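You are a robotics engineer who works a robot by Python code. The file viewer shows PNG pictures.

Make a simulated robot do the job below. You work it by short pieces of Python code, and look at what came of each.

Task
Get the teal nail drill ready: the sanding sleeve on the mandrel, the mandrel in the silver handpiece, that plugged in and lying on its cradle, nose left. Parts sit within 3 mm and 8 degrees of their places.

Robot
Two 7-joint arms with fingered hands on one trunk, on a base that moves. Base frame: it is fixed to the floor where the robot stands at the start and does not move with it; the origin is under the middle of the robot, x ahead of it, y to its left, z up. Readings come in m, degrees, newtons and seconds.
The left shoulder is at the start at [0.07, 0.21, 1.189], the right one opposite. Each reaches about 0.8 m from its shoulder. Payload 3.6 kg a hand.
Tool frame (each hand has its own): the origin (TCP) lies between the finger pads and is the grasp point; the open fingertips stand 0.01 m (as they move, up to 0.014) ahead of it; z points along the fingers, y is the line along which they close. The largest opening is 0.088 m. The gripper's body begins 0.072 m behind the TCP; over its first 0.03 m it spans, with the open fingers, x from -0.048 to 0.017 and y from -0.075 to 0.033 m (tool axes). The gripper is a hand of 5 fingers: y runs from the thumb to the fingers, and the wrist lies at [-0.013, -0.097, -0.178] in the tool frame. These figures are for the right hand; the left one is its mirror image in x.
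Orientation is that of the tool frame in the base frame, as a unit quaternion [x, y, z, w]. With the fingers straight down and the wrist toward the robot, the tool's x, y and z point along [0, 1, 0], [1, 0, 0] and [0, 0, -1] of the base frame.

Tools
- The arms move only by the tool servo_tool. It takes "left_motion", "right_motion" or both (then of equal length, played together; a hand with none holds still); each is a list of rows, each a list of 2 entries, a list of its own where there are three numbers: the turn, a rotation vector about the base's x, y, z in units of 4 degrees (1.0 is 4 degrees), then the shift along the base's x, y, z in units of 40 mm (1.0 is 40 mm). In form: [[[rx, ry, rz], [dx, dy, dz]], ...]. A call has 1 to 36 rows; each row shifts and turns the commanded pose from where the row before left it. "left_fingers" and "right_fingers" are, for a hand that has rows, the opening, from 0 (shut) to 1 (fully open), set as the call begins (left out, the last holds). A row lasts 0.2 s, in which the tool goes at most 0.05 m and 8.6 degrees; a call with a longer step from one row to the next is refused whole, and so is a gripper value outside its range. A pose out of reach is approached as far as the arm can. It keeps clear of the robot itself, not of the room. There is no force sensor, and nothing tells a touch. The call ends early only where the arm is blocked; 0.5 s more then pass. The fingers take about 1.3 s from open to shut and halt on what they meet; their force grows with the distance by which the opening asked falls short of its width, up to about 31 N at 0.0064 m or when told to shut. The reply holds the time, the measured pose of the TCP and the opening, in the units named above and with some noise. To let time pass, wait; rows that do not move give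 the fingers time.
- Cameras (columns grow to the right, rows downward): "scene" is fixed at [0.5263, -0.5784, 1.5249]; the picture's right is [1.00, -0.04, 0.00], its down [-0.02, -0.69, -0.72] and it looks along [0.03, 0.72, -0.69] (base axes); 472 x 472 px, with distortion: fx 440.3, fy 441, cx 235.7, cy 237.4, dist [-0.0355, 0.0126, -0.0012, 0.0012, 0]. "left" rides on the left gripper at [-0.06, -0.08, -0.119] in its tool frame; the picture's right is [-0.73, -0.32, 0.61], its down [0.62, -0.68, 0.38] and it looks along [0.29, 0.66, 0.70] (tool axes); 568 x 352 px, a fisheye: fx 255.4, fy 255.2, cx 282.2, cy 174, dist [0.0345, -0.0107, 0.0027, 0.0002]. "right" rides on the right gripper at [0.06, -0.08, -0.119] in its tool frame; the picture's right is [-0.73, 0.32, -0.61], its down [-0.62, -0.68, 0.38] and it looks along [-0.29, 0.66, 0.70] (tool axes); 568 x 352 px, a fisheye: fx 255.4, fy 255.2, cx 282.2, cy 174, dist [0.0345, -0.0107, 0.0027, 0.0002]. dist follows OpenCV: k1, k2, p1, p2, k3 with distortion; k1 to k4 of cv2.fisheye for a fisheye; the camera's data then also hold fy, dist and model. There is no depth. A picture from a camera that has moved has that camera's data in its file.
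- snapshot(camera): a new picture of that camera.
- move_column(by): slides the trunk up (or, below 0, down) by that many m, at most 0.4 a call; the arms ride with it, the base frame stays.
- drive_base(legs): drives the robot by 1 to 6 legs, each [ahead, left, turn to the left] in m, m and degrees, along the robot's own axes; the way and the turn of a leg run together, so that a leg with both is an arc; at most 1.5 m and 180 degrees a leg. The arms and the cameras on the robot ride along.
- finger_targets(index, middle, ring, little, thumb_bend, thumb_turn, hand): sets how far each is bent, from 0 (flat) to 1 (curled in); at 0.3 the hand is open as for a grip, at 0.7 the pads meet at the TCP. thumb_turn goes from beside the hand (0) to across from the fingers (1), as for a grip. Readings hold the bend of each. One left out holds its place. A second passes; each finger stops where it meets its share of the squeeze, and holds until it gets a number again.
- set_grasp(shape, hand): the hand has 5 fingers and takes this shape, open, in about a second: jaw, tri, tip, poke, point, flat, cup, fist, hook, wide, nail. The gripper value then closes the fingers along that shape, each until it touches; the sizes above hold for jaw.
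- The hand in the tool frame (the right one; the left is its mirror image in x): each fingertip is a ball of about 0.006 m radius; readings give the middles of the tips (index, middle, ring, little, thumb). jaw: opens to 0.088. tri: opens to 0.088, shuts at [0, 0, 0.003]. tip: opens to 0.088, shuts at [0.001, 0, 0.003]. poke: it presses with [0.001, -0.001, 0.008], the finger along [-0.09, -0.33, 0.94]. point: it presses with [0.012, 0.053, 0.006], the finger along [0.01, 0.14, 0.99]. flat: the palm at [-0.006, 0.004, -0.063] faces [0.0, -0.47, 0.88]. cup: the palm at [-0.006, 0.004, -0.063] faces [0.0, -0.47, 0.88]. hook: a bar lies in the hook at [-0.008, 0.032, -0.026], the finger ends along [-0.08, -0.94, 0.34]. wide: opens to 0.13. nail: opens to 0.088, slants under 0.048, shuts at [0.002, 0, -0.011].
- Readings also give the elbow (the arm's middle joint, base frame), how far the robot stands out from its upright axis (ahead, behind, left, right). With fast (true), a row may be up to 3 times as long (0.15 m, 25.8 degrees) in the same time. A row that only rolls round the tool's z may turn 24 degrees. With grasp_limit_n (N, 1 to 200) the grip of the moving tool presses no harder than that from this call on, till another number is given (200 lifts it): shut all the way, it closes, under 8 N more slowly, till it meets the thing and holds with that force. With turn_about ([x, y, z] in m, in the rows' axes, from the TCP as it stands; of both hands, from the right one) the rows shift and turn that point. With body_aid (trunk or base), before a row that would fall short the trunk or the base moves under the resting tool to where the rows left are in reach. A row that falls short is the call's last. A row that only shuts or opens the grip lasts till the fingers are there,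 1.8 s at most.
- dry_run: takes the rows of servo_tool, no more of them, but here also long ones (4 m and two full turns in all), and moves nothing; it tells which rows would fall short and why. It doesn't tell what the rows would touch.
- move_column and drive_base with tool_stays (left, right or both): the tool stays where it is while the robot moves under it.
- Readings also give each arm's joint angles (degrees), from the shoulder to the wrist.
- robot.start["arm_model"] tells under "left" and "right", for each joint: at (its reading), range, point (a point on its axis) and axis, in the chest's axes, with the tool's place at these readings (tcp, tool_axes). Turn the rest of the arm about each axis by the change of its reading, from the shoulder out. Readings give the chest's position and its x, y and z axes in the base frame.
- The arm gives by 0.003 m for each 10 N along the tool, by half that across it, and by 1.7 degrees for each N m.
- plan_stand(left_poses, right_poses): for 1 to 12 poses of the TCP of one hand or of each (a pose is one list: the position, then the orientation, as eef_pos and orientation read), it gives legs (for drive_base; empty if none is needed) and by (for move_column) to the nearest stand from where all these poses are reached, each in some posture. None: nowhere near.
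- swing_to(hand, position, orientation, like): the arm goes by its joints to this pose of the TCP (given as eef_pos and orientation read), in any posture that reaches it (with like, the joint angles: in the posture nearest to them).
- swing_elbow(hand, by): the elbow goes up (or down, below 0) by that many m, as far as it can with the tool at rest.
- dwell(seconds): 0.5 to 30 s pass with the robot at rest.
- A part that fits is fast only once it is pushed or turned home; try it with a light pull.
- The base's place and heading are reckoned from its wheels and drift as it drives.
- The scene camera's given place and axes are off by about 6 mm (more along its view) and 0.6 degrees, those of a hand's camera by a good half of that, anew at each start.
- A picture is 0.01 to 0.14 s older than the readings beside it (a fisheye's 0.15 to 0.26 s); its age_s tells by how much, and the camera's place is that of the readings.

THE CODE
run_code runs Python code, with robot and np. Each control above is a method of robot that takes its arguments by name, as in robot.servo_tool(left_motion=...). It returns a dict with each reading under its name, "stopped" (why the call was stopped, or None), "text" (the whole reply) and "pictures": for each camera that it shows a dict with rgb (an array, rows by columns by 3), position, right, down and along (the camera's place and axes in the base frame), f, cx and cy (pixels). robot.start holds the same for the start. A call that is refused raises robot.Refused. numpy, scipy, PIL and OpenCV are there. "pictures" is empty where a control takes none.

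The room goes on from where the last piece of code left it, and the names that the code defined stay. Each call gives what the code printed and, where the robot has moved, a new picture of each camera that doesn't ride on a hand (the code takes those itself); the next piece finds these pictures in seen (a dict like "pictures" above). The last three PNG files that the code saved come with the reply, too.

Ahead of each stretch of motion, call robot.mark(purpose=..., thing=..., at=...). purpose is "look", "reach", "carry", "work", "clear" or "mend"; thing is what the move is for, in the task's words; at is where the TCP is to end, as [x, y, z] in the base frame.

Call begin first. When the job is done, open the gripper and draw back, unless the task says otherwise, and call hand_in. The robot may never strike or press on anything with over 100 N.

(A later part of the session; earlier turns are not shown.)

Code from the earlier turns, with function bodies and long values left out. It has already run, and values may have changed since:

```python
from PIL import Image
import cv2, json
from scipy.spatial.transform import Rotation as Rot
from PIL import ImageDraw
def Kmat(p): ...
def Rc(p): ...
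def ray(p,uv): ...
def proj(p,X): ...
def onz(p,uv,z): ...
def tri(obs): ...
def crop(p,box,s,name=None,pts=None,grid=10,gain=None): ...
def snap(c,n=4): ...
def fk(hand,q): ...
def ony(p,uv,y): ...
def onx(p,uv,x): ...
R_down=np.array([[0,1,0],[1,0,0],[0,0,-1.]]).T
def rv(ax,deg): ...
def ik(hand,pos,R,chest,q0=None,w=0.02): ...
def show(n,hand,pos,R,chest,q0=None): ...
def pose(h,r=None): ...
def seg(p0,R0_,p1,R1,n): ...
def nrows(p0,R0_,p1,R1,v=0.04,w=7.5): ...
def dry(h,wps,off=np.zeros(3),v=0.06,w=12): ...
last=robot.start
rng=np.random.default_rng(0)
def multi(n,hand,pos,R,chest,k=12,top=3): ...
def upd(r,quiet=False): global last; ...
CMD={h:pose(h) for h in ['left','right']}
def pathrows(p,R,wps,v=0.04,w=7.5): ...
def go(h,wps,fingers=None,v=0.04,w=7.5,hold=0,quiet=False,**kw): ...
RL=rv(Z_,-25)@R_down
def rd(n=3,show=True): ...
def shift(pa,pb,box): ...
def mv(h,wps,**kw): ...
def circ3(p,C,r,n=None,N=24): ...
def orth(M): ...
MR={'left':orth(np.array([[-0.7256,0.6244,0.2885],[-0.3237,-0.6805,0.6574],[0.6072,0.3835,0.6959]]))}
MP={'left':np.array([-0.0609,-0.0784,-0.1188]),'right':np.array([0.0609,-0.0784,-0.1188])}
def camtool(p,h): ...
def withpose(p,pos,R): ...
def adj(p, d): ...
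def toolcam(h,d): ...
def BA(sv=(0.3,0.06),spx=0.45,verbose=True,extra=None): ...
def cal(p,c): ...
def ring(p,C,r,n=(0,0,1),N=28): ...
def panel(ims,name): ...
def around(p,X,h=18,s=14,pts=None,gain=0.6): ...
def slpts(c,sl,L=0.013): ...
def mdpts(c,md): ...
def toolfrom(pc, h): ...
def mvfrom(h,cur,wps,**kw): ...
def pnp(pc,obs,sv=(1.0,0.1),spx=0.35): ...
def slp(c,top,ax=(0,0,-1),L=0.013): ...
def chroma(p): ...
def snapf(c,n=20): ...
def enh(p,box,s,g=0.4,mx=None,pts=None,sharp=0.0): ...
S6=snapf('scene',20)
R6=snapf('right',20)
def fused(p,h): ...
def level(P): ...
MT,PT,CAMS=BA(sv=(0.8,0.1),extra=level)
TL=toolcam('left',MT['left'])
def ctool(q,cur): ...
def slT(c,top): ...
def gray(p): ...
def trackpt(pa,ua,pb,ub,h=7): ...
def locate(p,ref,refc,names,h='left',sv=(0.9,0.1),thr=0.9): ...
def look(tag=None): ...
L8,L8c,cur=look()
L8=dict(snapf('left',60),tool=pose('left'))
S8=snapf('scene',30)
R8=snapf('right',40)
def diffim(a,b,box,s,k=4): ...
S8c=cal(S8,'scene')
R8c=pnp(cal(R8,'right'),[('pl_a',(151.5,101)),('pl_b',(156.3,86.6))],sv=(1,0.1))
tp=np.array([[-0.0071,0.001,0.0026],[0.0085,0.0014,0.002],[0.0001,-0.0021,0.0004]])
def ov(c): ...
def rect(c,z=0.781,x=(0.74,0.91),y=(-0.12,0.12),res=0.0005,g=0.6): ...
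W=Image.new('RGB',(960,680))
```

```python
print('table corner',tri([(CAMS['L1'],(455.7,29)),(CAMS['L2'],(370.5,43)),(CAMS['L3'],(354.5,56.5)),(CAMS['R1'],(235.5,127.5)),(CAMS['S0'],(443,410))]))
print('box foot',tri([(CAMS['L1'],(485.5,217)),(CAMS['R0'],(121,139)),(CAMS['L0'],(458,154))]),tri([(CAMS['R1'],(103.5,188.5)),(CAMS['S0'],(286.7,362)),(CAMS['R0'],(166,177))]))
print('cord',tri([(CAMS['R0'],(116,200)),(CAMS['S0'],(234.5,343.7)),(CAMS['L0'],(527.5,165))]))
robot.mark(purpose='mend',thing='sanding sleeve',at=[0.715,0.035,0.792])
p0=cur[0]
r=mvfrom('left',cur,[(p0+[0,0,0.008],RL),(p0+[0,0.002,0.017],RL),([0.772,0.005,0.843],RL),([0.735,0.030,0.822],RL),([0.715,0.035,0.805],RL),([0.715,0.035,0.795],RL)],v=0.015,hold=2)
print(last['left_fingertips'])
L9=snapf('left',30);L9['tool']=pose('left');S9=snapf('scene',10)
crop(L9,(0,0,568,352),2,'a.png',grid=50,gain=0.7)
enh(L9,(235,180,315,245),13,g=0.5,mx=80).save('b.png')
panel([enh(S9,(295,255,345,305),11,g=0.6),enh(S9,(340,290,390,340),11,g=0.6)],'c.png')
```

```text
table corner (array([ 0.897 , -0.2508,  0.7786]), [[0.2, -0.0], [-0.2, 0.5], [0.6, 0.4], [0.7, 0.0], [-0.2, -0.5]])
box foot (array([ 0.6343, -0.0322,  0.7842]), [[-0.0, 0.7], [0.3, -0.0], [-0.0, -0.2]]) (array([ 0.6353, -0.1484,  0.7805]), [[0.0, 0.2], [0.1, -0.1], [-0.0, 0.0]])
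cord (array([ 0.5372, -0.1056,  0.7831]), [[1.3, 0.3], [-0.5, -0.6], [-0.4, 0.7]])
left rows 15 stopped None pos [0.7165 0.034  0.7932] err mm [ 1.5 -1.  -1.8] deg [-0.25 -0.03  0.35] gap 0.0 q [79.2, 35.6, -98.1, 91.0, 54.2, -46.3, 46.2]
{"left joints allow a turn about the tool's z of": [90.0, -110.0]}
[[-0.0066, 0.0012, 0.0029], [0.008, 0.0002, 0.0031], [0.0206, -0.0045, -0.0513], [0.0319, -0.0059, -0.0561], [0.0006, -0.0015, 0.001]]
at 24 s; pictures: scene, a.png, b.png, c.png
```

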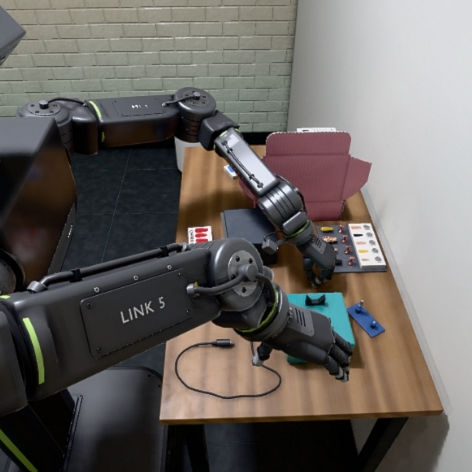

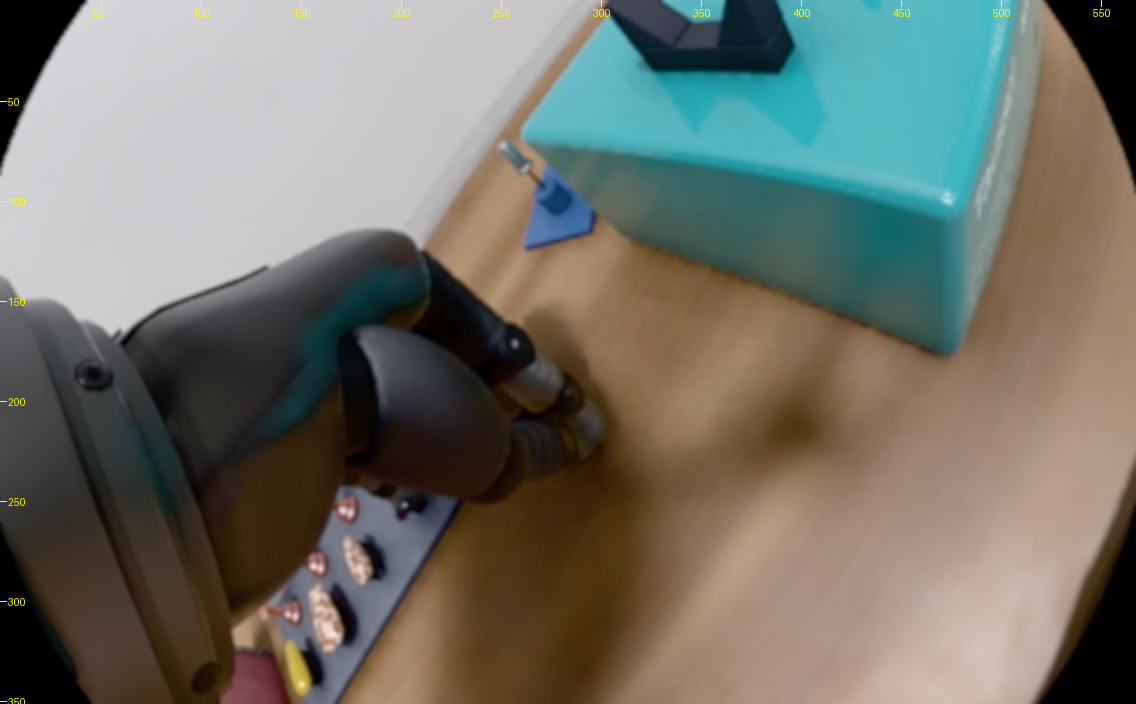

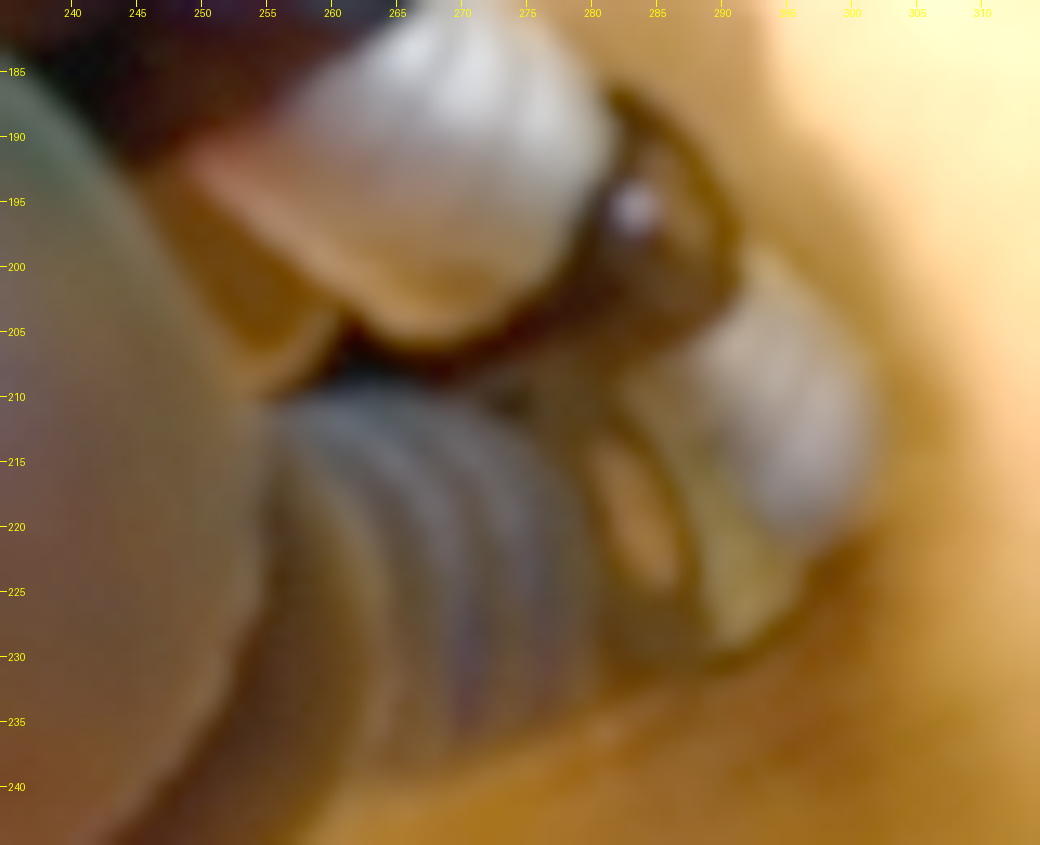

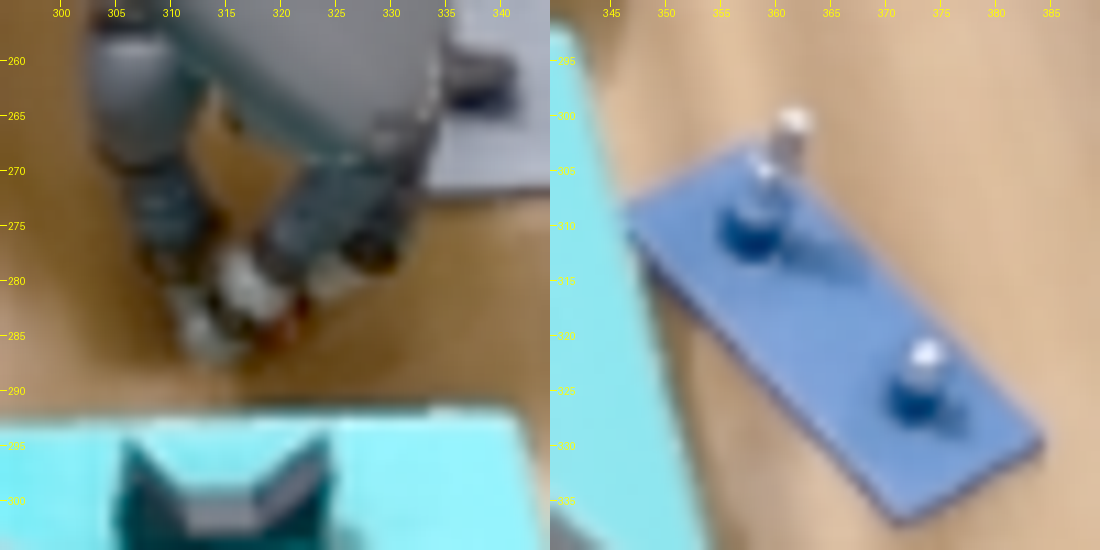

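```python
S9=snapf('scene',20);R9=snapf('right',30);S9c=cal(S9,'scene');R9c=pnp(cal(R9,'right'),[('pl_a',(151.5,101)),('pl_b',(156.3,86.6))],sv=(1,0.1))
cur=toolfrom(cal(fused(L9,'left'),'left'),'left');print(cur[0])
c=proj(R9c,cur[0]).astype(int);print(c)
panel([enh(S9,(305,270,333,296),20,g=0.6,mx=150,sharp=0.3),enh(R9,(c[0]-12,c[1]-14,c[0]+16,c[1]+12),20,g=0.6,mx=150,sharp=0.7)],'a.png')
panel([crop(chroma(S9),(305,270,333,296),20,grid=5),crop(chroma(R9),(c[0]-12,c[1]-14,c[0]+16,c[1]+12),20,grid=5)],'b.png')
for z in [0.7845,0.79,0.795]: 
    X=onz(S9c,(320.3,284),z);print(X,cur[1].T@(X-cur[0])*1000,proj(R9c,X))
enh(L9,(235,55,305,130),12,g=0.8,sharp=0.7).save('c.png')
```

```text
pnp d [ 0.63 -0.07  0.3   0.    0.06  0.02] res [[0.2, 0.1], [-0.0, -0.1]]
[0.7162 0.035  0.793 ]
[62 77]
[0.7295 0.0358 0.7845] [ 6.3048 11.782   8.4915] [67.9683 76.8078]
[0.728  0.0313 0.79  ] [ 1.4825 12.3239  3.0144] [68.8283 76.5702]
[0.7266 0.0271 0.795 ] [-2.9014 12.8165 -1.9649] [69.6322 76.349 ]
at 24 s; pictures: a.png, b.png, c.png
```

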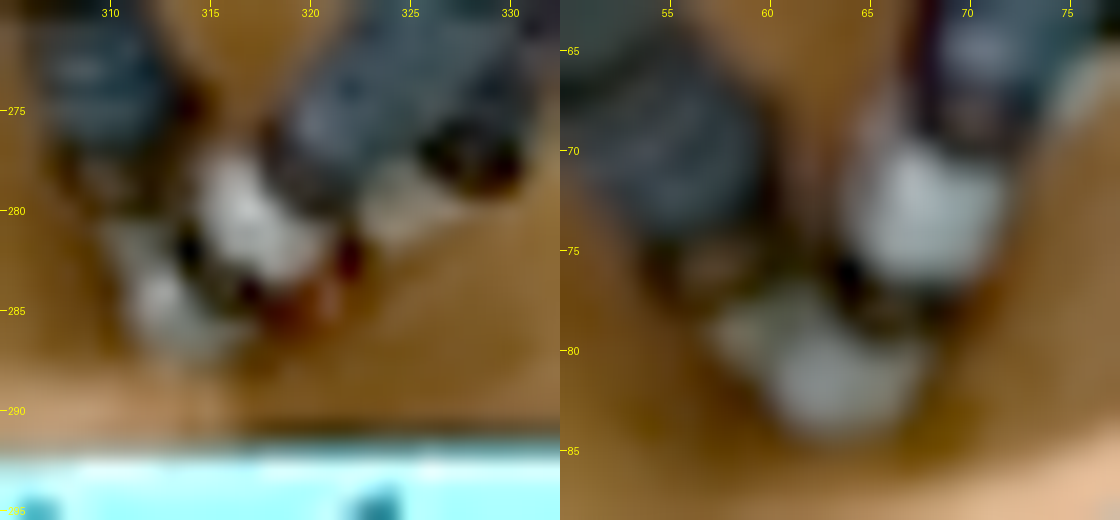

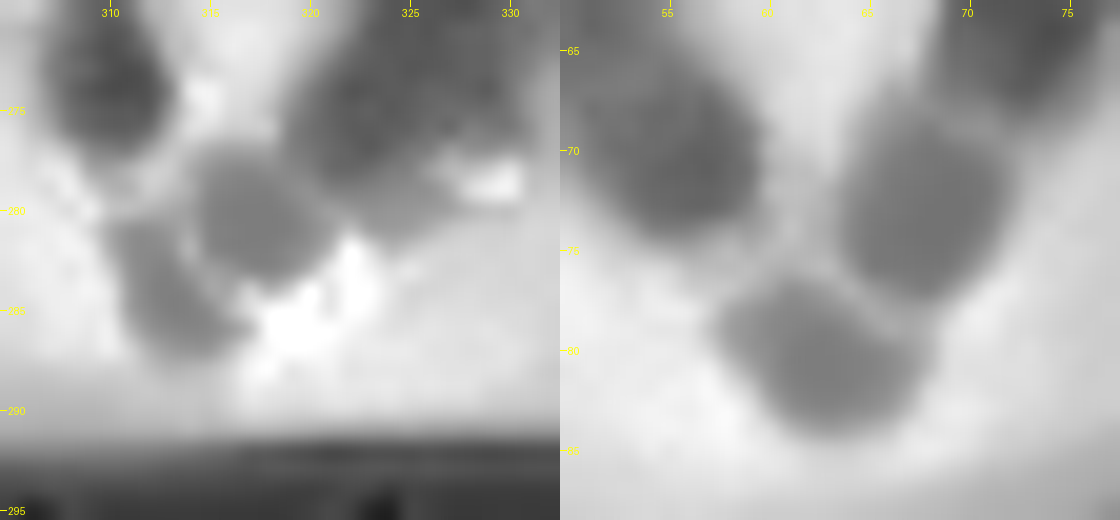

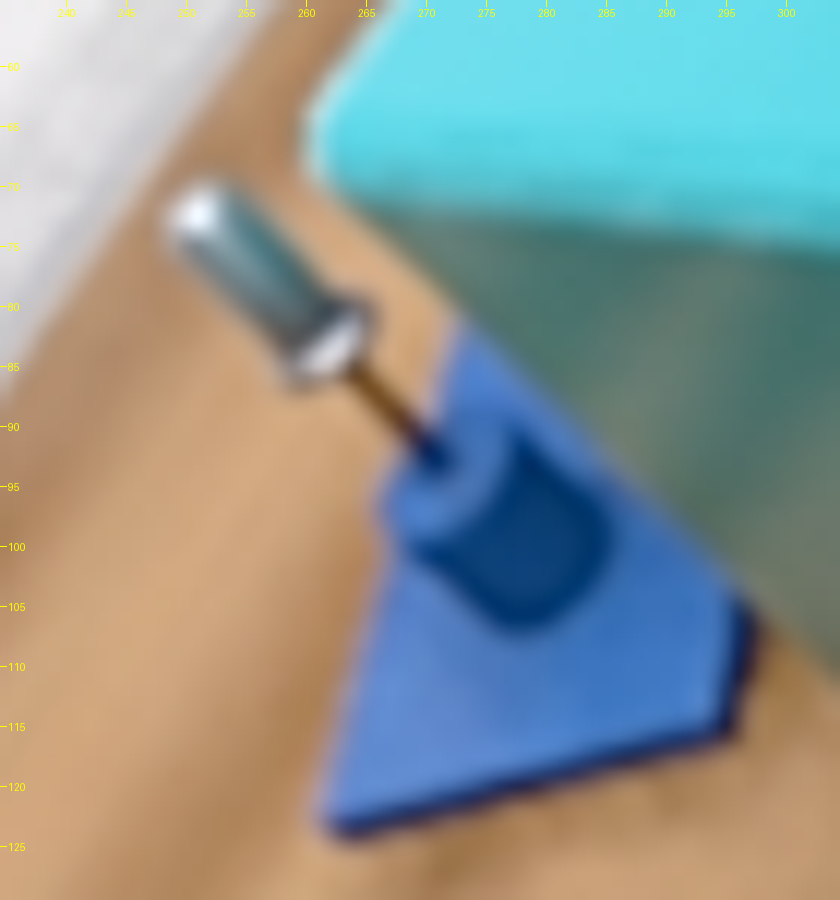

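```python
CMD['left']=pose('left')
r=go('left',[CMD['left']],fingers=0.4,hold=2)
print(last['left_fingertips'],last['left_bend'])
L10=snapf('left',16);L10['tool']=pose('left');S10=snapf('scene',16);R10=snapf('right',16)
enh(L10,(225,140,335,280),7,g=0.6,mx=160).save('a.png')
panel([enh(S10,(300,260,345,300),13,g=0.6,mx=170,sharp=0.3),enh(R10,(48,55,93,95),13,g=0.6,mx=170,sharp=0.7)],'b.png')
```

```text
left rows 3 stopped None pos [0.7163 0.0338 0.7937] err mm [-0.2 -0.2  0.5] deg [-0.1  -0.06  0.  ] gap 0.0356 q [79.3, 35.6, -98.1, 91.1, 54.1, -46.4, 46.2]
{"left joints allow a turn about the tool's z of": [90.0, -110.0]}
[[-0.0087, 0.0237, 0.0031], [0.0065, 0.023, 0.0023], [0.0205, -0.0058, -0.0465], [0.0301, -0.0068, -0.0517], [-0.0003, -0.0254, 0.0018]] [0.54, 0.54, 0.95, 0.96, 0.53, 1.0]
at 26 s; pictures: scene, a.png, b.png
```

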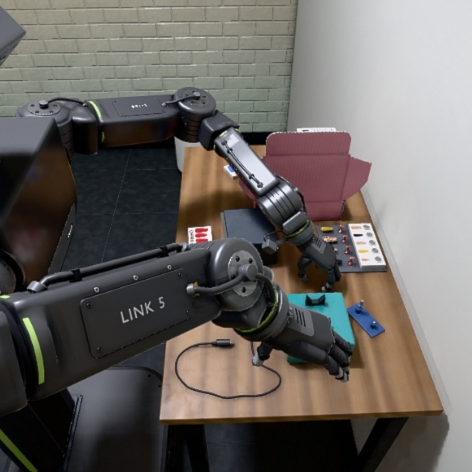

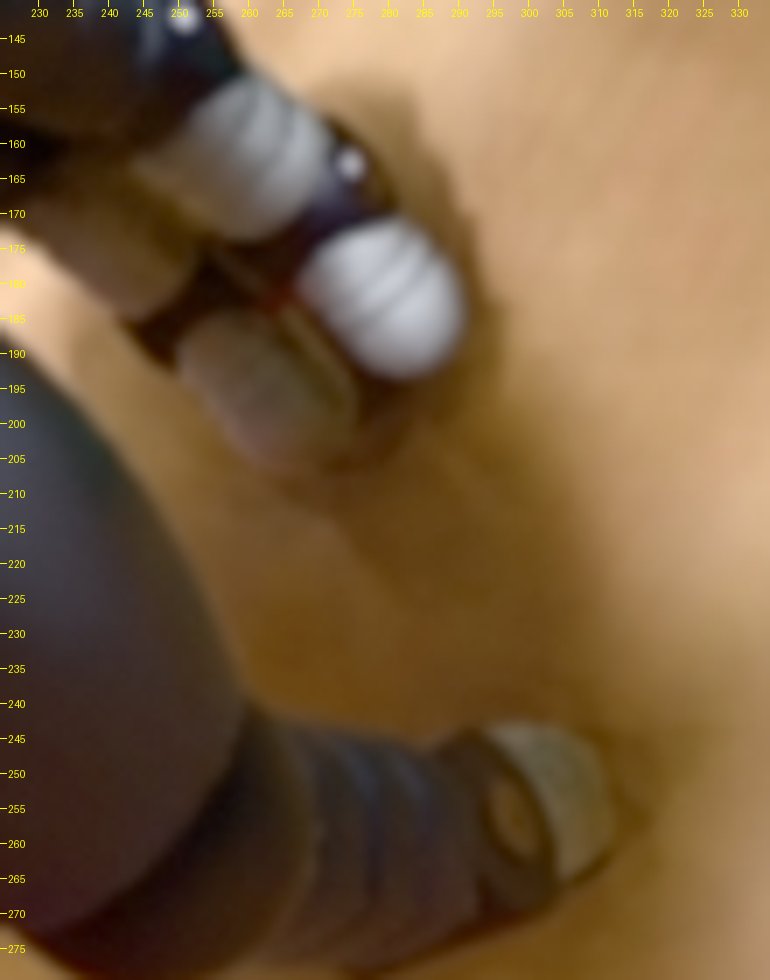

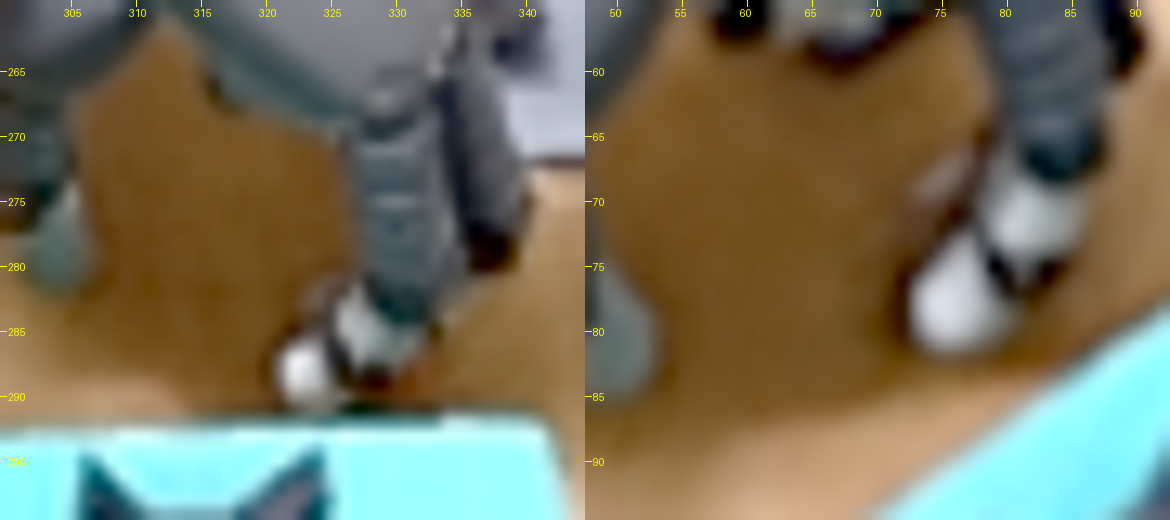

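```python
ZT=0.7798
def chain(a,b,ra,rb,n): return [(*(np.array(a)+(np.array(b)-np.array(a))*t),ra+(rb-ra)*t) for t in np.linspace(0,1,n)]
def handmodel(h,gap=0.088,nf=4):
    g=gap/2+0.006;S=[(-0.013,-0.097,-0.178,0.056)]+chain((-0.013,-0.075,-0.149),(-0.013,-0.052,-0.119),0.044,0.037,3)
    for x in (-0.028,-0.014,0.0): S+=chain((x,-0.035,-0.105),(x,0.018,-0.06),0.022,0.019,4)
    for i,x in enumerate((0.006,-0.009,-0.023,-0.037)):
        if i<nf:
            pip=(x,0.028+0.55*g,-0.018-0.2*g);S+=chain((x,0.03,-0.055),pip,0.011,0.009,3)+chain(pip,(x,g,0.003),0.009,0.0062,4)
        else: S+=chain((x,0.028,-0.055),(x,0.012,-0.022),0.011,0.009,3)+chain((x,0.012,-0.022),(x,-0.007,-0.045),0.009,0.007,3)
    S+=chain((0,-0.03,-0.085),(0,-0.022-0.5*g,-0.04),0.02,0.012,3)+chain((0,-0.022-0.5*g,-0.04),(0,-g,0.002),0.011,0.007,5)
    cp=MP['right'];al=MR['right'][:,2]
    S+=[(*(cp-0.011*al),0.025)]+chain(cp-0.02*al,(0.02,-0.075,-0.14),0.012,0.012,3)
    S=np.array(S)
    if h=='left': S[:,0]*=-1
    return S
BOX={'table':((0.408,-0.251,0.74),(0.897,0.61,ZT)),'wall':((0.905,-1,0),(1,1,2)),'teal':((0.633,-0.150,ZT),(0.752,-0.032,0.842)),
'crA':((0.676,-0.064,0.84),(0.712,-0.054,0.864)),'crB':((0.676,-0.118,0.84),(0.712,-0.108,0.864)),'black':((0.52,0.10,ZT),(0.645,0.225,0.852)),
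'card':((0.755,0.072,ZT),(0.89,0.24,0.798)),'pink':((0.56,0.225,ZT),(0.89,0.42,1.02)),'mandrel':((0.788,-0.045,ZT),(0.802,-0.033,0.823)),'pin':((0.81,-0.083,ZT),(0.82,-0.073,0.803)),
'hp':((0.556,-0.10,ZT),(0.578,0.036,0.802)),'leo':((0.43,-0.032,ZT),(0.542,0.055,0.79))}
def sdbox(Pts,b):
    lo,hi=np.array(b[0]),np.array(b[1]);q=np.abs(Pts-(lo+hi)/2)-(hi-lo)/2
    return np.linalg.norm(np.maximum(q,0),axis=1)+np.minimum(q.max(1),0)
def world(S,p,R): return np.c_[S[:,:3]@R.T+p,S[:,3]]
def armsph(h,q,chest):
    T,pj=fk(h,q);pj=pj+chest
    return np.array(chain(pj[1],pj[3],0.052,0.052,6)+chain(pj[3],pj[5],0.05,0.045,7))
def clear(Wd,skip=()): return {k:float((sdbox(Wd[:,:3],b)-Wd[:,3]).min()) for k,b in BOX.items() if k not in skip}
def between(A,B): return float((np.linalg.norm(A[:,None,:3]-B[None,:,:3],axis=2)-A[:,None,3]-B[None,:,3]).min())
CH=np.array(last['chest position']);print(CH)
# overlay the model on the scene picture
S10c=cal(S10,'scene');im=crop(S10,(100,40,420,400),3,grid=0);d=ImageDraw.Draw(im)
for h,g,nf in [('left',0.036,2),('right',0.088,4)]:
    Wd=np.vstack([world(handmodel(h,g,nf),*pose(h)),armsph(h,last[h+'_joint angles'],CH)])
    for s in Wd:
        u,v=proj(S10c,s[:3]);rr=s[3]*440/((s[:3]-S10c['position'])@S10c['along'])*3
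        X=(u-100+.5)*3;Y=(v-40+.5)*3;d.ellipse([X-rr,Y-rr,X+rr,Y+rr],outline='yellow')
im.save('a.png')
cur=toolfrom(cal(fused(L10,'left'),'left'),'left')
for z in [0.7845,0.79,0.795]: 
    X=onz(S10c,(330,289),z);print(X,cur[1].T@(X-cur[0])*1000,proj(TL,cur[1].T@(X-cur[0])))
```

```text
[ 0.1258 -0.0559  1.1013]
[0.748  0.0211 0.7845] [ 0.8755 34.864   9.0574] [273.7462 182.6119]
[0.7464 0.0167 0.79  ] [-3.9072 35.2398  3.5823] [273.4942 174.9737]
[0.7449 0.0126 0.795 ] [-8.2551 35.5814 -1.3951] [273.2565 167.6364]
at 26 s; pictures: a.png
```

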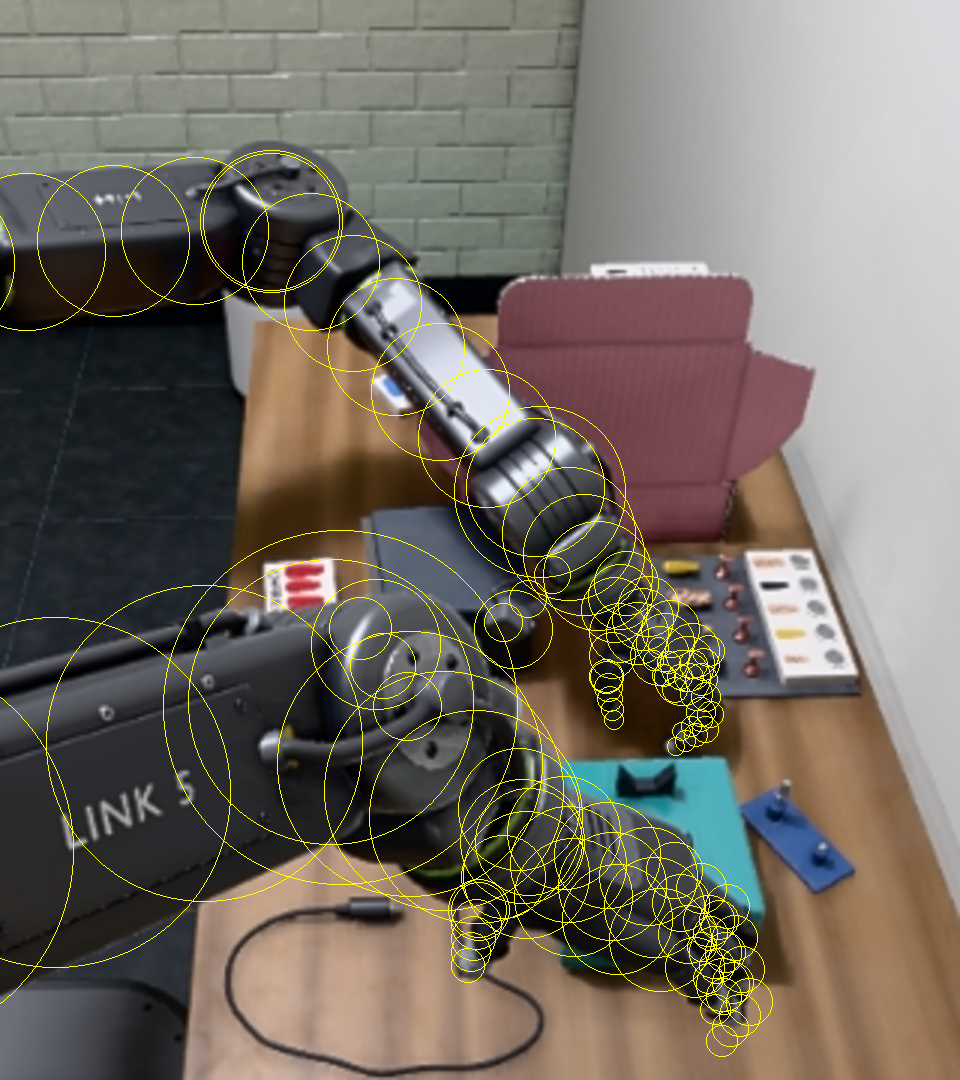

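```python
TR=toolcam('right',MT['right'])
def camat(h,p,R):
    tc=toolcam(h,MT[h]);return withpose(tc,p+R@tc['position'],R@Rc(tc))
def losclear(a,b,Wd,boxes=('teal','crA','crB','black'),end=0.015):
    L=np.linalg.norm(b-a);t=np.linspace(0.03/L,1-end/L,25);Pts=a+np.outer(t,b-a)
    m=min(sdbox(Pts,BOX[k]).min() for k in boxes)
    if Wd is not None: m=min(m,between(np.c_[Pts,np.zeros(len(Pts))],Wd))
    return m
HR=handmodel('right',0.088,4)
LW=[world(handmodel('left',0.036,2),*pose('left')),world(handmodel('left',0.02,2),np.array([0.794,-0.039,0.84]),RL),world(handmodel('left',0.02,2),np.array([0.794,-0.039,0.815]),RL)]
LWall=np.vstack(LW)
Tm=np.array([0.795,-0.039,0.824]);Ts=np.array([0.747,0.02,0.789])
shR=CH+np.array([0.0669,-0.2101,0])
def cost(x,verbose=False):
    p=x[:3]/100;R=Rot.from_rotvec(x[3:]/5).as_matrix()@R_down
    Wd=world(HR,p,R);c=camat('right',p,R);pen=0
    cl=min(clear(Wd).values());bl=between(Wd,LWall);pen+=max(0,0.015-cl)*30+max(0,0.015-bl)*30
    wr=Wd[0,:3];dw=np.linalg.norm(wr-shR);pen+=max(0,dw-0.565)*30
    hax=R@np.array([0,0.605,0.796]);fa=(wr-shR)/dw;ang=np.degrees(np.arccos(hax@fa));pen+=max(0,ang-75)*0.02
    out=[];tot=0
    for T,w in((Tm,1),(Ts,0.6)):
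        v=T-c['position'];dist=np.linalg.norm(v);el=np.degrees(np.arcsin(-v[2]/dist));uv=proj(c,T)
        pen+=(max(0,35-uv[0])+max(0,25-uv[1])+max(0,uv[1]-325)+max(0,uv[0]-530)+max(0,np.hypot(uv[0]-282,uv[1]-174)-255))*0.01
        los=losclear(c['position'],T,Wd[:-4]);pen+=max(0,0.006-los)*30
        br=np.degrees(np.arctan2(v[1],v[0]))
        tot+=w*(dist+max(0,el-28)*0.004+max(0,65-br)*0.002);out.append((round(dist,3),round(el),round(br),uv.round()))
    if verbose: print(p.round(3),Rot.from_matrix(R@R_down.T).as_rotvec(degrees=True).round(),'cl %.3f bl %.3f dw %.2f ang %.0f pen %.3f'%(cl,bl,dw,ang,pen),out,c['position'].round(3))
    return tot+pen
from scipy.optimize import minimize
import time;t0=time.time();sols=[]
for i in range(14):
    x0=np.r_[rng.uniform([72,-25,82],[85,-10,95]),rng.normal(0,0.6,3)*5]
    s=minimize(cost,x0,method='Nelder-Mead',options=dict(maxfev=900,initial_simplex=np.vstack([x0,x0+np.eye(6)*2.5])))
    sols.append((s.fun,s.x))
    if time.time()-t0>80: break
sols.sort(key=lambda s:s[0])
for f,x in sols[:8]: print(round(f,3),end=' ');cost(x,True)
```

```text
0.462 [ 0.781 -0.14   0.878] [-26. -28.  23.] cl 0.015 bl 0.015 dw 0.45 ang 18 pen 0.000 [(np.float64(0.189), 29, 17, array([167.,  94.])), (np.float64(0.2), 40, 44, array([73., 28.]))] [ 0.637 -0.088  0.916]
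0.488 [ 0.823 -0.082  0.852] [ 41. -13.   9.] cl 0.015 bl 0.015 dw 0.54 ang 32 pen 0.000 [(np.float64(0.178), 50, 46, array([196., 259.])), (np.float64(0.224), 49, 77, array([111., 296.]))] [ 0.715 -0.122  0.96 ]
0.497 [ 0.821 -0.142  0.834] [ 36.   0. -23.] cl 0.015 bl 0.048 dw 0.53 ang 35 pen 0.000 [(np.float64(0.186), 55, 68, array([120., 263.])), (np.float64(0.246), 50, 93, array([ 75., 322.]))] [ 0.756 -0.137  0.978]
0.497 [ 0.749 -0.181  0.821] [10. 12. -8.] cl 0.015 bl 0.021 dw 0.51 ang 55 pen 0.000 [(np.float64(0.192), 48, 47, array([117.,  65.])), (np.float64(0.238), 48, 75, array([ 35., 111.]))] [ 0.707 -0.134  0.966]
0.504 [ 0.825 -0.138  0.843] [28.  1. -1.] cl 0.015 bl 0.048 dw 0.55 ang 42 pen 0.000 [(np.float64(0.193), 55, 66, array([125., 214.])), (np.float64(0.251), 50, 91, array([ 60., 248.]))] [ 0.75  -0.141  0.982]
0.508 [ 0.783 -0.168  0.848] [ 8. -7.  5.] cl 0.015 bl 0.021 dw 0.49 ang 34 pen 0.000 [(np.float64(0.203), 44, 40, array([126., 117.])), (np.float64(0.242), 47, 68, array([ 37., 134.]))] [ 0.685 -0.133  0.966]
0.509 [ 0.826 -0.149  0.851] [26. -1.  0.] cl 0.015 bl 0.052 dw 0.54 ang 41 pen 0.000 [(np.float64(0.202), 53, 65, array([114., 208.])), (np.float64(0.259), 49, 89, array([ 49., 239.]))] [ 0.744 -0.149  0.986]
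0.51 [ 0.78  -0.18   0.836] [ 18.  14. -11.] cl 0.015 bl 0.053 dw 0.53 ang 56 pen 0.000 [(np.float64(0.203), 53, 65, array([ 95., 135.])), (np.float64(0.26), 49, 89, array([ 35., 180.]))] [ 0.743 -0.15   0.986]
at 26 s; pictures: none, as the robot has not moved
```

```python
r=upd(robot.finger_targets(middle=0.9,hand='left'),True)
print(last['left_fingertips'],last['left_bend'],last['left_shape'])
L11=snapf('left',16);L11['tool']=pose('left');S11=snapf('scene',16);R11=snapf('right',16)
enh(L11,(225,140,335,280),7,g=0.6,mx=160).save('a.png')
panel([enh(S11,(300,260,345,300),13,g=0.6,mx=170,sharp=0.3),enh(R11,(48,55,93,95),13,g=0.6,mx=170,sharp=0.7)],'b.png')
```

```text
[[-0.0087, 0.0237, 0.0031], [0.009, 0.0076, -0.0028], [0.0205, -0.0058, -0.0465], [0.0301, -0.0068, -0.0517], [0.0003, -0.0244, 0.002]] [0.54, 0.72, 0.95, 0.96, 0.55, 1.0] fingers
at 27 s; pictures: scene, a.png, b.png
```

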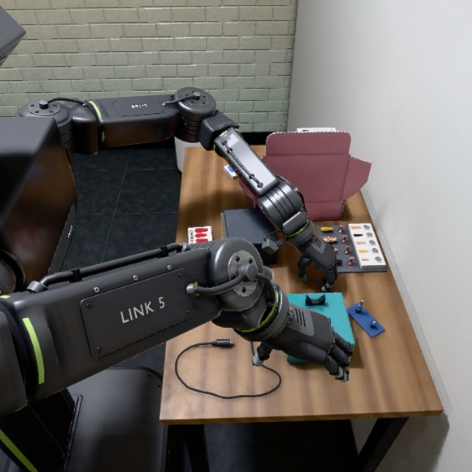

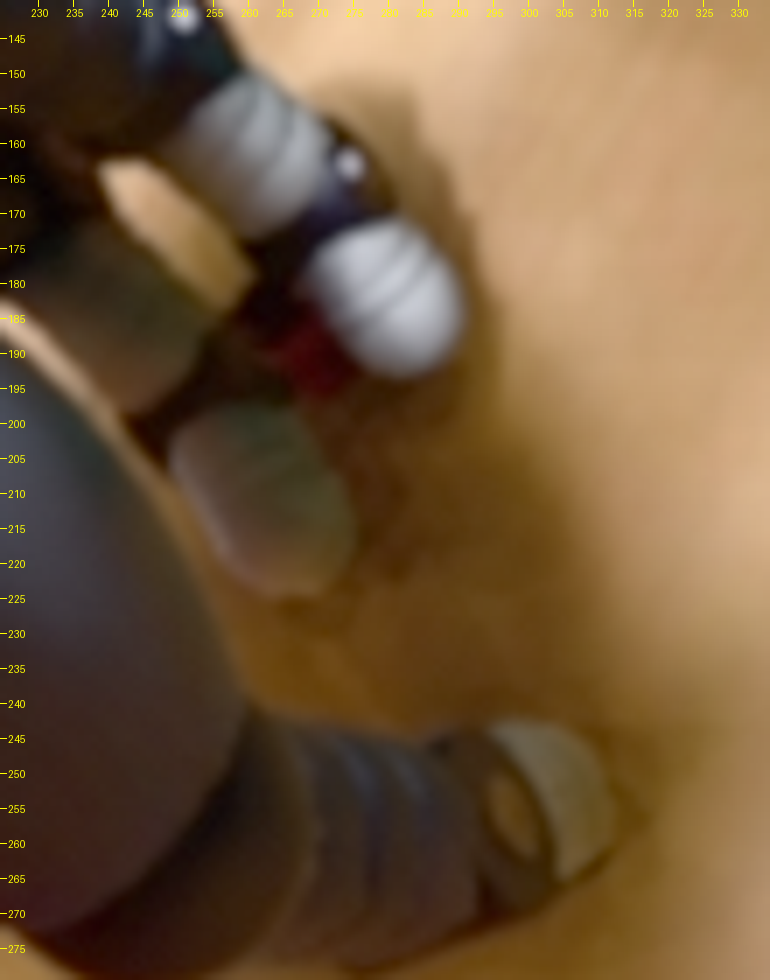

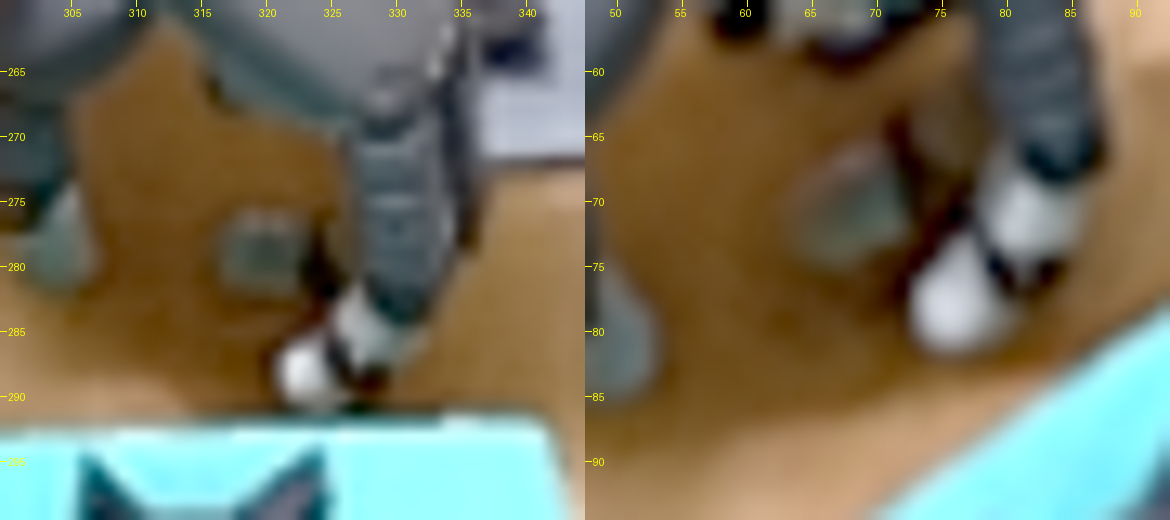

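```python
L11=dict(snapf('left',50),tool=pose('left'))
cur=toolfrom(cal(fused(L11,'left'),'left'),'left');print(cur[0],'table in tool z',(cur[0][2]-ZT)*1000)
panel([enh(L11,(250,170,290,210),14,g=0.55,mx=45,sharp=0.7),crop(chroma(L11),(250,170,290,210),14,grid=5)],'a.png')
for z in [0,5,9,13.5]: print(z,onz(TL,(269,191),z/1000)*1000)
S11=snapf('scene',30);R11=snapf('right',30)
panel([enh(S11,(315,274,339,296),22,g=0.55,mx=90,sharp=0.3),enh(R11,(64,66,88,88),22,g=0.55,mx=90,sharp=0.7)],'b.png')
```

```text
[0.716  0.0349 0.7935] table in tool z 13.66600460171863
0 [ 1.8896 23.4857  0.    ]
5 [ 4.6044 28.049   5.    ]
9 [ 6.7762 31.6996  9.    ]
13.5 [ 9.2194 35.8065 13.5   ]
at 27 s; pictures: a.png, b.png
```

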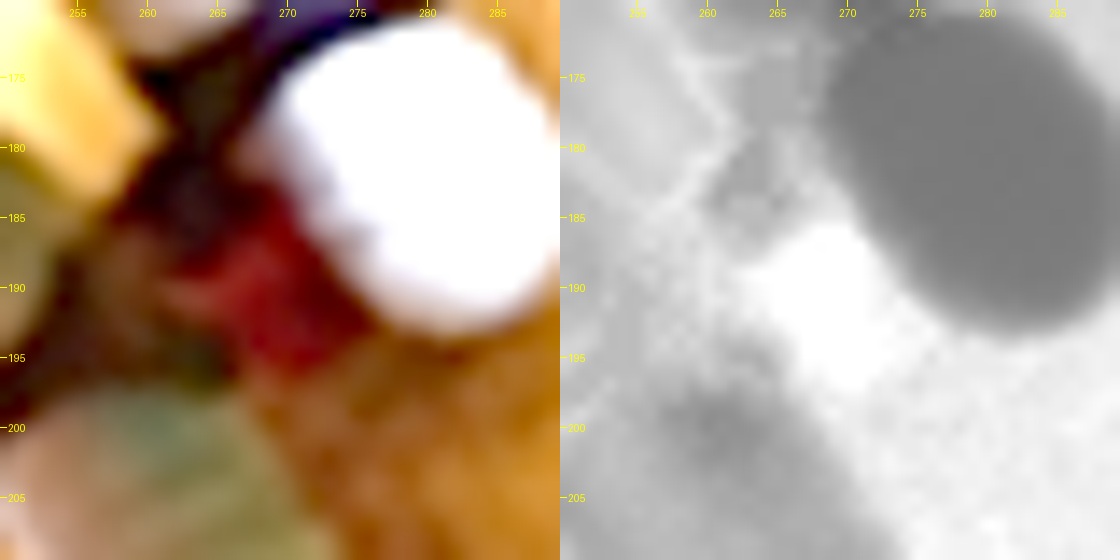

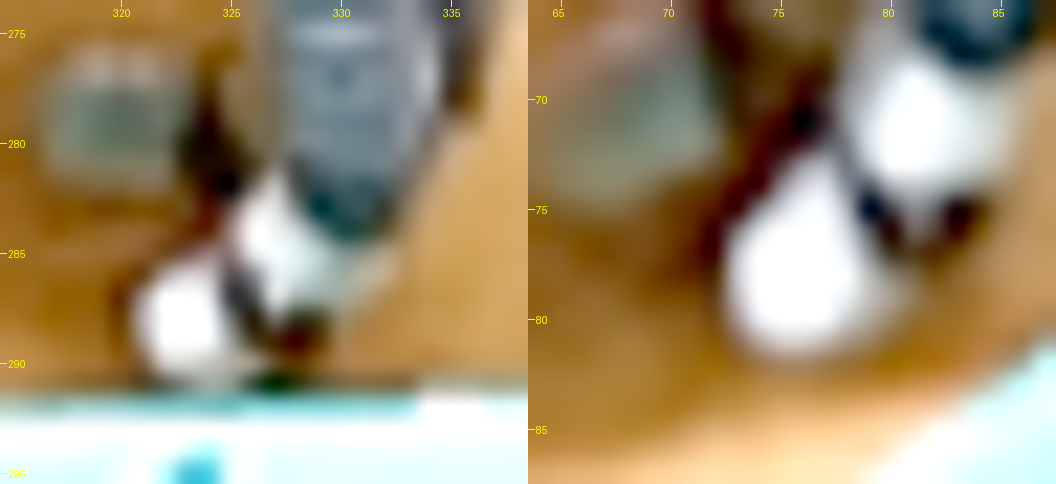

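```python
S11c=cal(S11,'scene');R11c=pnp(cal(R11,'right'),[('pl_a',(151.5,101)),('pl_b',(156.3,86.6))],sv=(1,0.1))
St,Rt_=ctool(S11c,cur),ctool(R11c,cur)
print('index tip',proj(St,[-0.008,0.0237,0.003]),proj(Rt_,[-0.008,0.0237,0.003]))
for z in [-9,-6,-3,0]:
    X=onz(TL,(263,183),z/1000);print((X*1000).round(1),proj(St,X),proj(Rt_,X))
top=onz(TL,(263,183),-0.006);ax=np.array([0.2,0.08,0.975])
panel([enh(L11,(250,170,290,210),13,g=0.55,mx=45,sharp=0.7,pts=slp(TL,top,ax)),enh(R11,(64,64,88,88),22,g=0.55,mx=90,sharp=0.7,pts=slp(Rt_,top,ax)[::2])],'a.png')
enh(S11,(315,274,339,296),22,g=0.55,mx=90,sharp=0.3,pts=slp(St,top,ax)[::2]).save('b.png')
```

```text
pnp d [ 0.66 -0.06  0.32 -0.    0.06  0.02] res [[0.2, 0.1], [-0.0, -0.1]]
index tip [324.2908 288.5942] [76.3109 78.9595]
[-1.2 23.6 -9. ] [325.8178 282.6553] [75.5288 71.1127]
[ 0.5 26.6 -6. ] [327.1813 283.4259] [76.9411 71.2592]
[ 2.2 29.5 -3. ] [328.5379 284.1926] [78.3304 71.4048]
[ 3.9 32.5  0. ] [329.8875 284.9553] [79.6971 71.5495]
at 27 s; pictures: a.png, b.png
```

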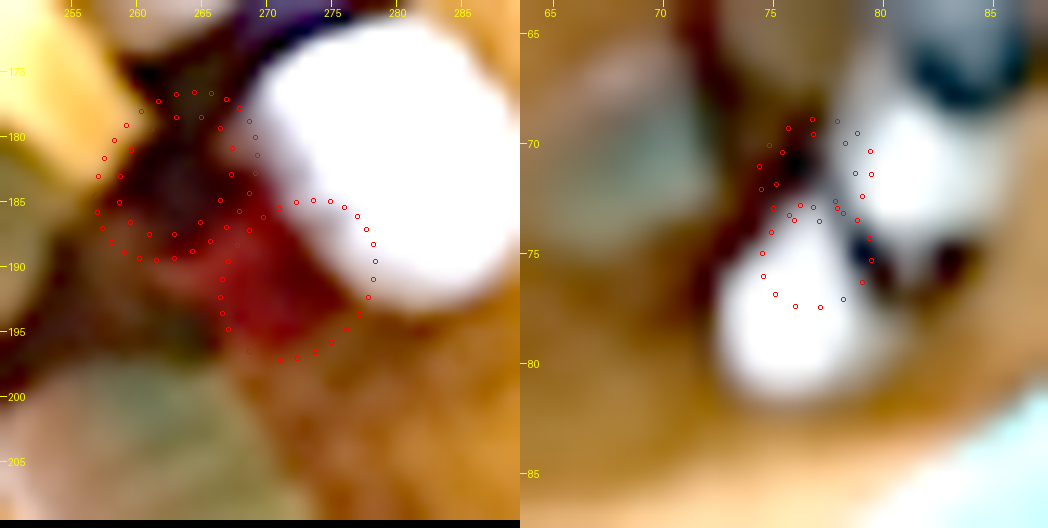

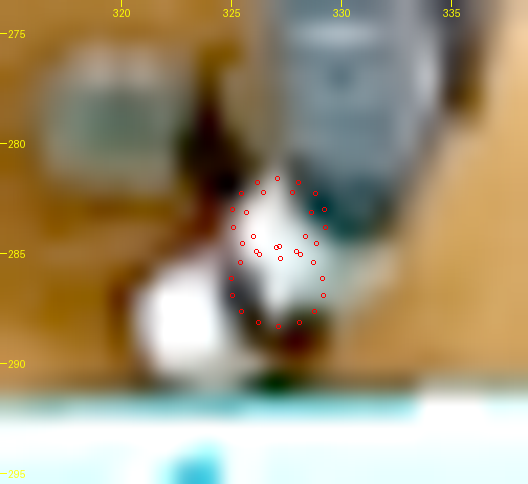

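```python
def align(R,a_tool,target):
    a=R@(np.array(a_tool)/np.linalg.norm(a_tool));t=np.array(target,float)/np.linalg.norm(target)
    w=np.cross(a,t);s=np.linalg.norm(w)
    return R if s<1e-9 else Rot.from_rotvec(w/s*np.arctan2(s,a@t)).as_matrix()@R
Rn=align(cur[1],ax,[0,0,-1]);bt=np.array([0.0026,0.027,0.0057])
bw=cur[0]+cur[1]@bt;bw[2]=ZT+0.0008
pn=bw-Rn@bt;print(pn,clear(world(handmodel('left',0.036,1),pn,Rn)))
r=mvfrom('left',cur,[(pn+[0,0,0.003],Rn),(pn,Rn)],v=0.003,w=4,hold=2)
print(last['left_fingertips'])
L12=snapf('left',20);L12['tool']=pose('left')
a=enh(L12,(245,160,300,215),10,g=0.55,mx=60,sharp=0.7)
r=upd(robot.finger_targets(index=0.36,hand='left'),True)
print(last['left_fingertips'],last['left_bend'])
L13=snapf('left',20);L13['tool']=pose('left');S13=snapf('scene',16);R13=snapf('right',16)
panel([a,enh(L13,(245,160,300,215),10,g=0.55,mx=90,sharp=0.7)],'a.png')
panel([enh(S13,(300,260,345,300),13,g=0.6,mx=170,sharp=0.3),enh(R13,(48,55,93,95),13,g=0.6,mx=170,sharp=0.7)],'b.png')
```

```text
[0.7171 0.0359 0.7888] {'table': -0.0008006533759270682, 'wall': 0.12824794007209706, 'teal': 0.039678673581983584, 'crA': 0.07697652243273796, 'crB': 0.12643670739736082, 'black': 0.037413385912251414, 'card': 0.0018132736603832349, 'pink': 0.054049860780938576, 'mandrel': 0.05029293366410601, 'pin': 0.09603686723699838, 'hp': 0.10785437497766767, 'leo': 0.14400580802447197}
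left rows 8 stopped None pos [0.7162 0.0348 0.7914] err mm [-0.9 -1.1  2.6] deg [-0.29 -0.13 -0.29] gap 0.0333 q [79.4, 35.7, -97.2, 83.7, 76.2, -41.8, 32.1]
{"left joints allow a turn about the tool's z of": [70.0, -110.0]}
[[-0.0087, 0.0237, 0.0031], [0.0083, -0.0129, -0.0246], [0.0205, -0.0058, -0.0465], [0.0301, -0.0068, -0.0517], [0.0003, -0.0256, 0.002]]
[[-0.0101, 0.0339, 0.0019], [0.0078, -0.0113, -0.0308], [0.0205, -0.0058, -0.0465], [0.0301, -0.0068, -0.0517], [0.0003, -0.0256, 0.002]] [0.46, 0.89, 0.95, 0.96, 0.53, 1.0]
at 31 s; pictures: scene, a.png, b.png
```

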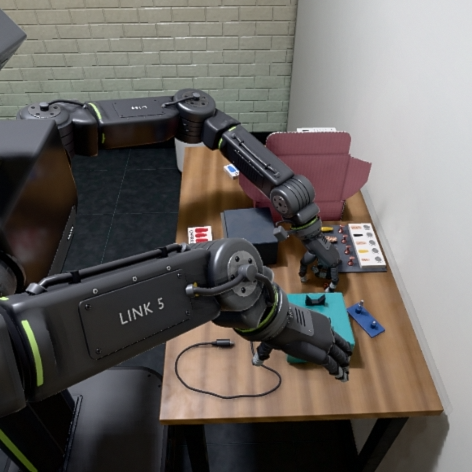

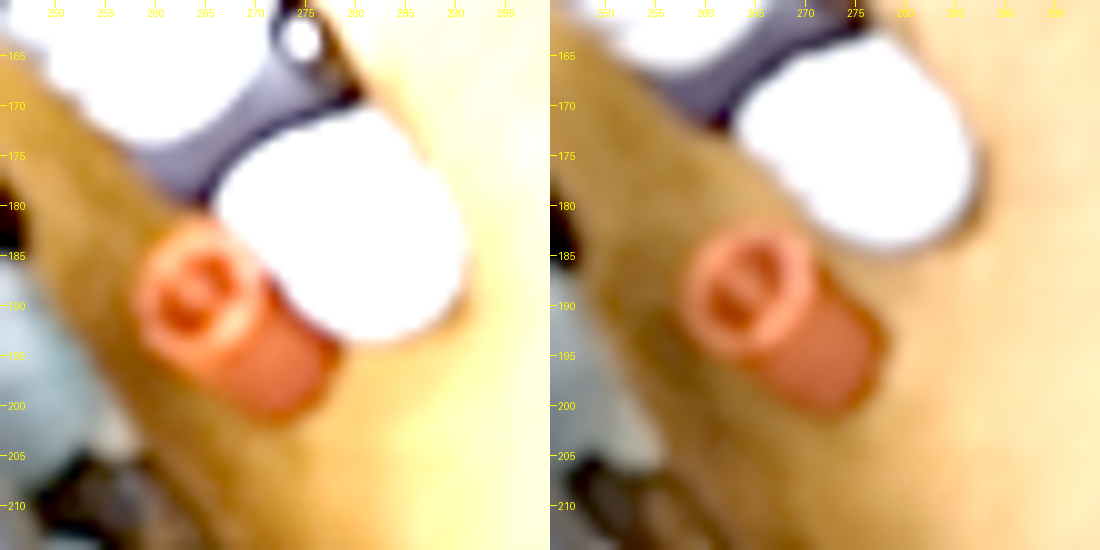

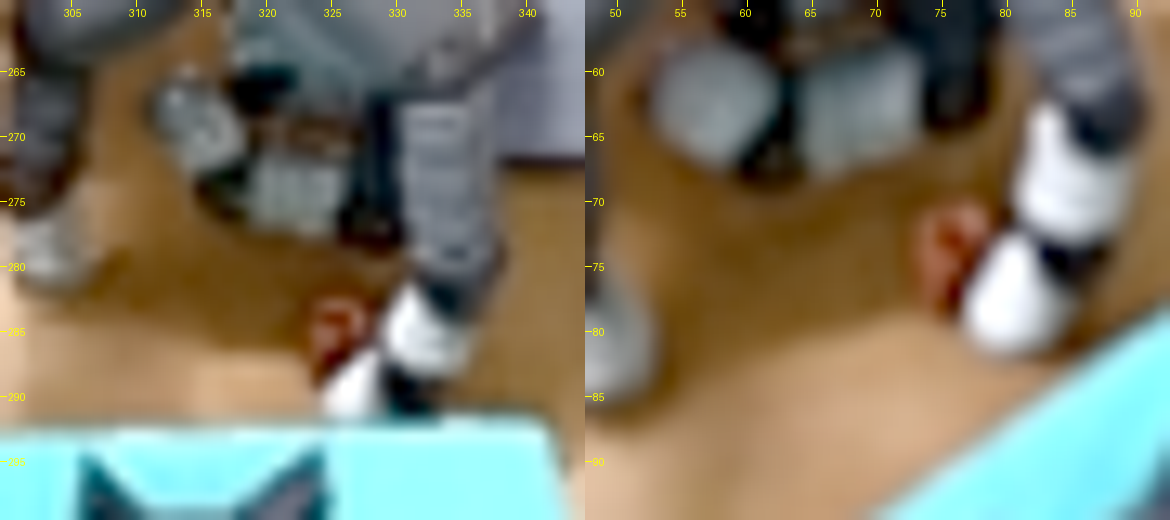

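```python
L13c=cal(fused(L13,'left'),'left');cur=toolfrom(L13c,'left');print(cur[0])
s2=onz(L13c,(264.4,188.4),ZT+0.013);print(s2,tri([(L13c,(264.4,188.4)),(cal(S13,'scene'),(325.8,284.0)),(R11c,(76.2,72.2))]))
robot.mark(purpose='mend',thing='sanding sleeve',at=[round(s2[0],4),round(s2[1],4),0.791])
r=mvfrom('left',cur,[(cur[0]+[0,0,0.016],cur[1]),([s2[0],s2[1],0.815],RL)],v=0.016,w=5)
r=upd(robot.set_grasp(shape='tip',hand='left'),True)
print(last['left_fingertips'],last['left_bend'],last['left_finger_gap'])
L14=snapf('left',12);L14['tool']=pose('left')
crop(L14,(0,0,568,352),2,'a.png',grid=50,gain=0.7)
```

```text
[0.716  0.0363 0.7901]
[0.7383 0.0287 0.7928] (array([0.74  , 0.0285, 0.7925]), [[-1.3, -1.2], [0.4, 0.1], [-0.9, 0.7]])
left rows 5 stopped None pos [0.74   0.0276 0.8135] err mm [ 1.7 -1.1 -1.5] deg [0.07 0.32 0.09] gap 0.0467 q [83.6, 32.0, -100.1, 85.2, 61.3, -45.7, 41.6]
{"left joints allow a turn about the tool's z of": [80.0, -100.0]}
[[-0.0002, 0.0476, 0.0018], [0.0088, -0.0035, -0.0387], [0.0205, -0.0058, -0.0465], [0.0301, -0.0068, -0.0517], [-0.0001, -0.0498, 0.0017]] [0.31, 0.92, 0.95, 0.96, 0.3, 0.98] 0.0853
at 33 s; pictures: scene, a.png
```

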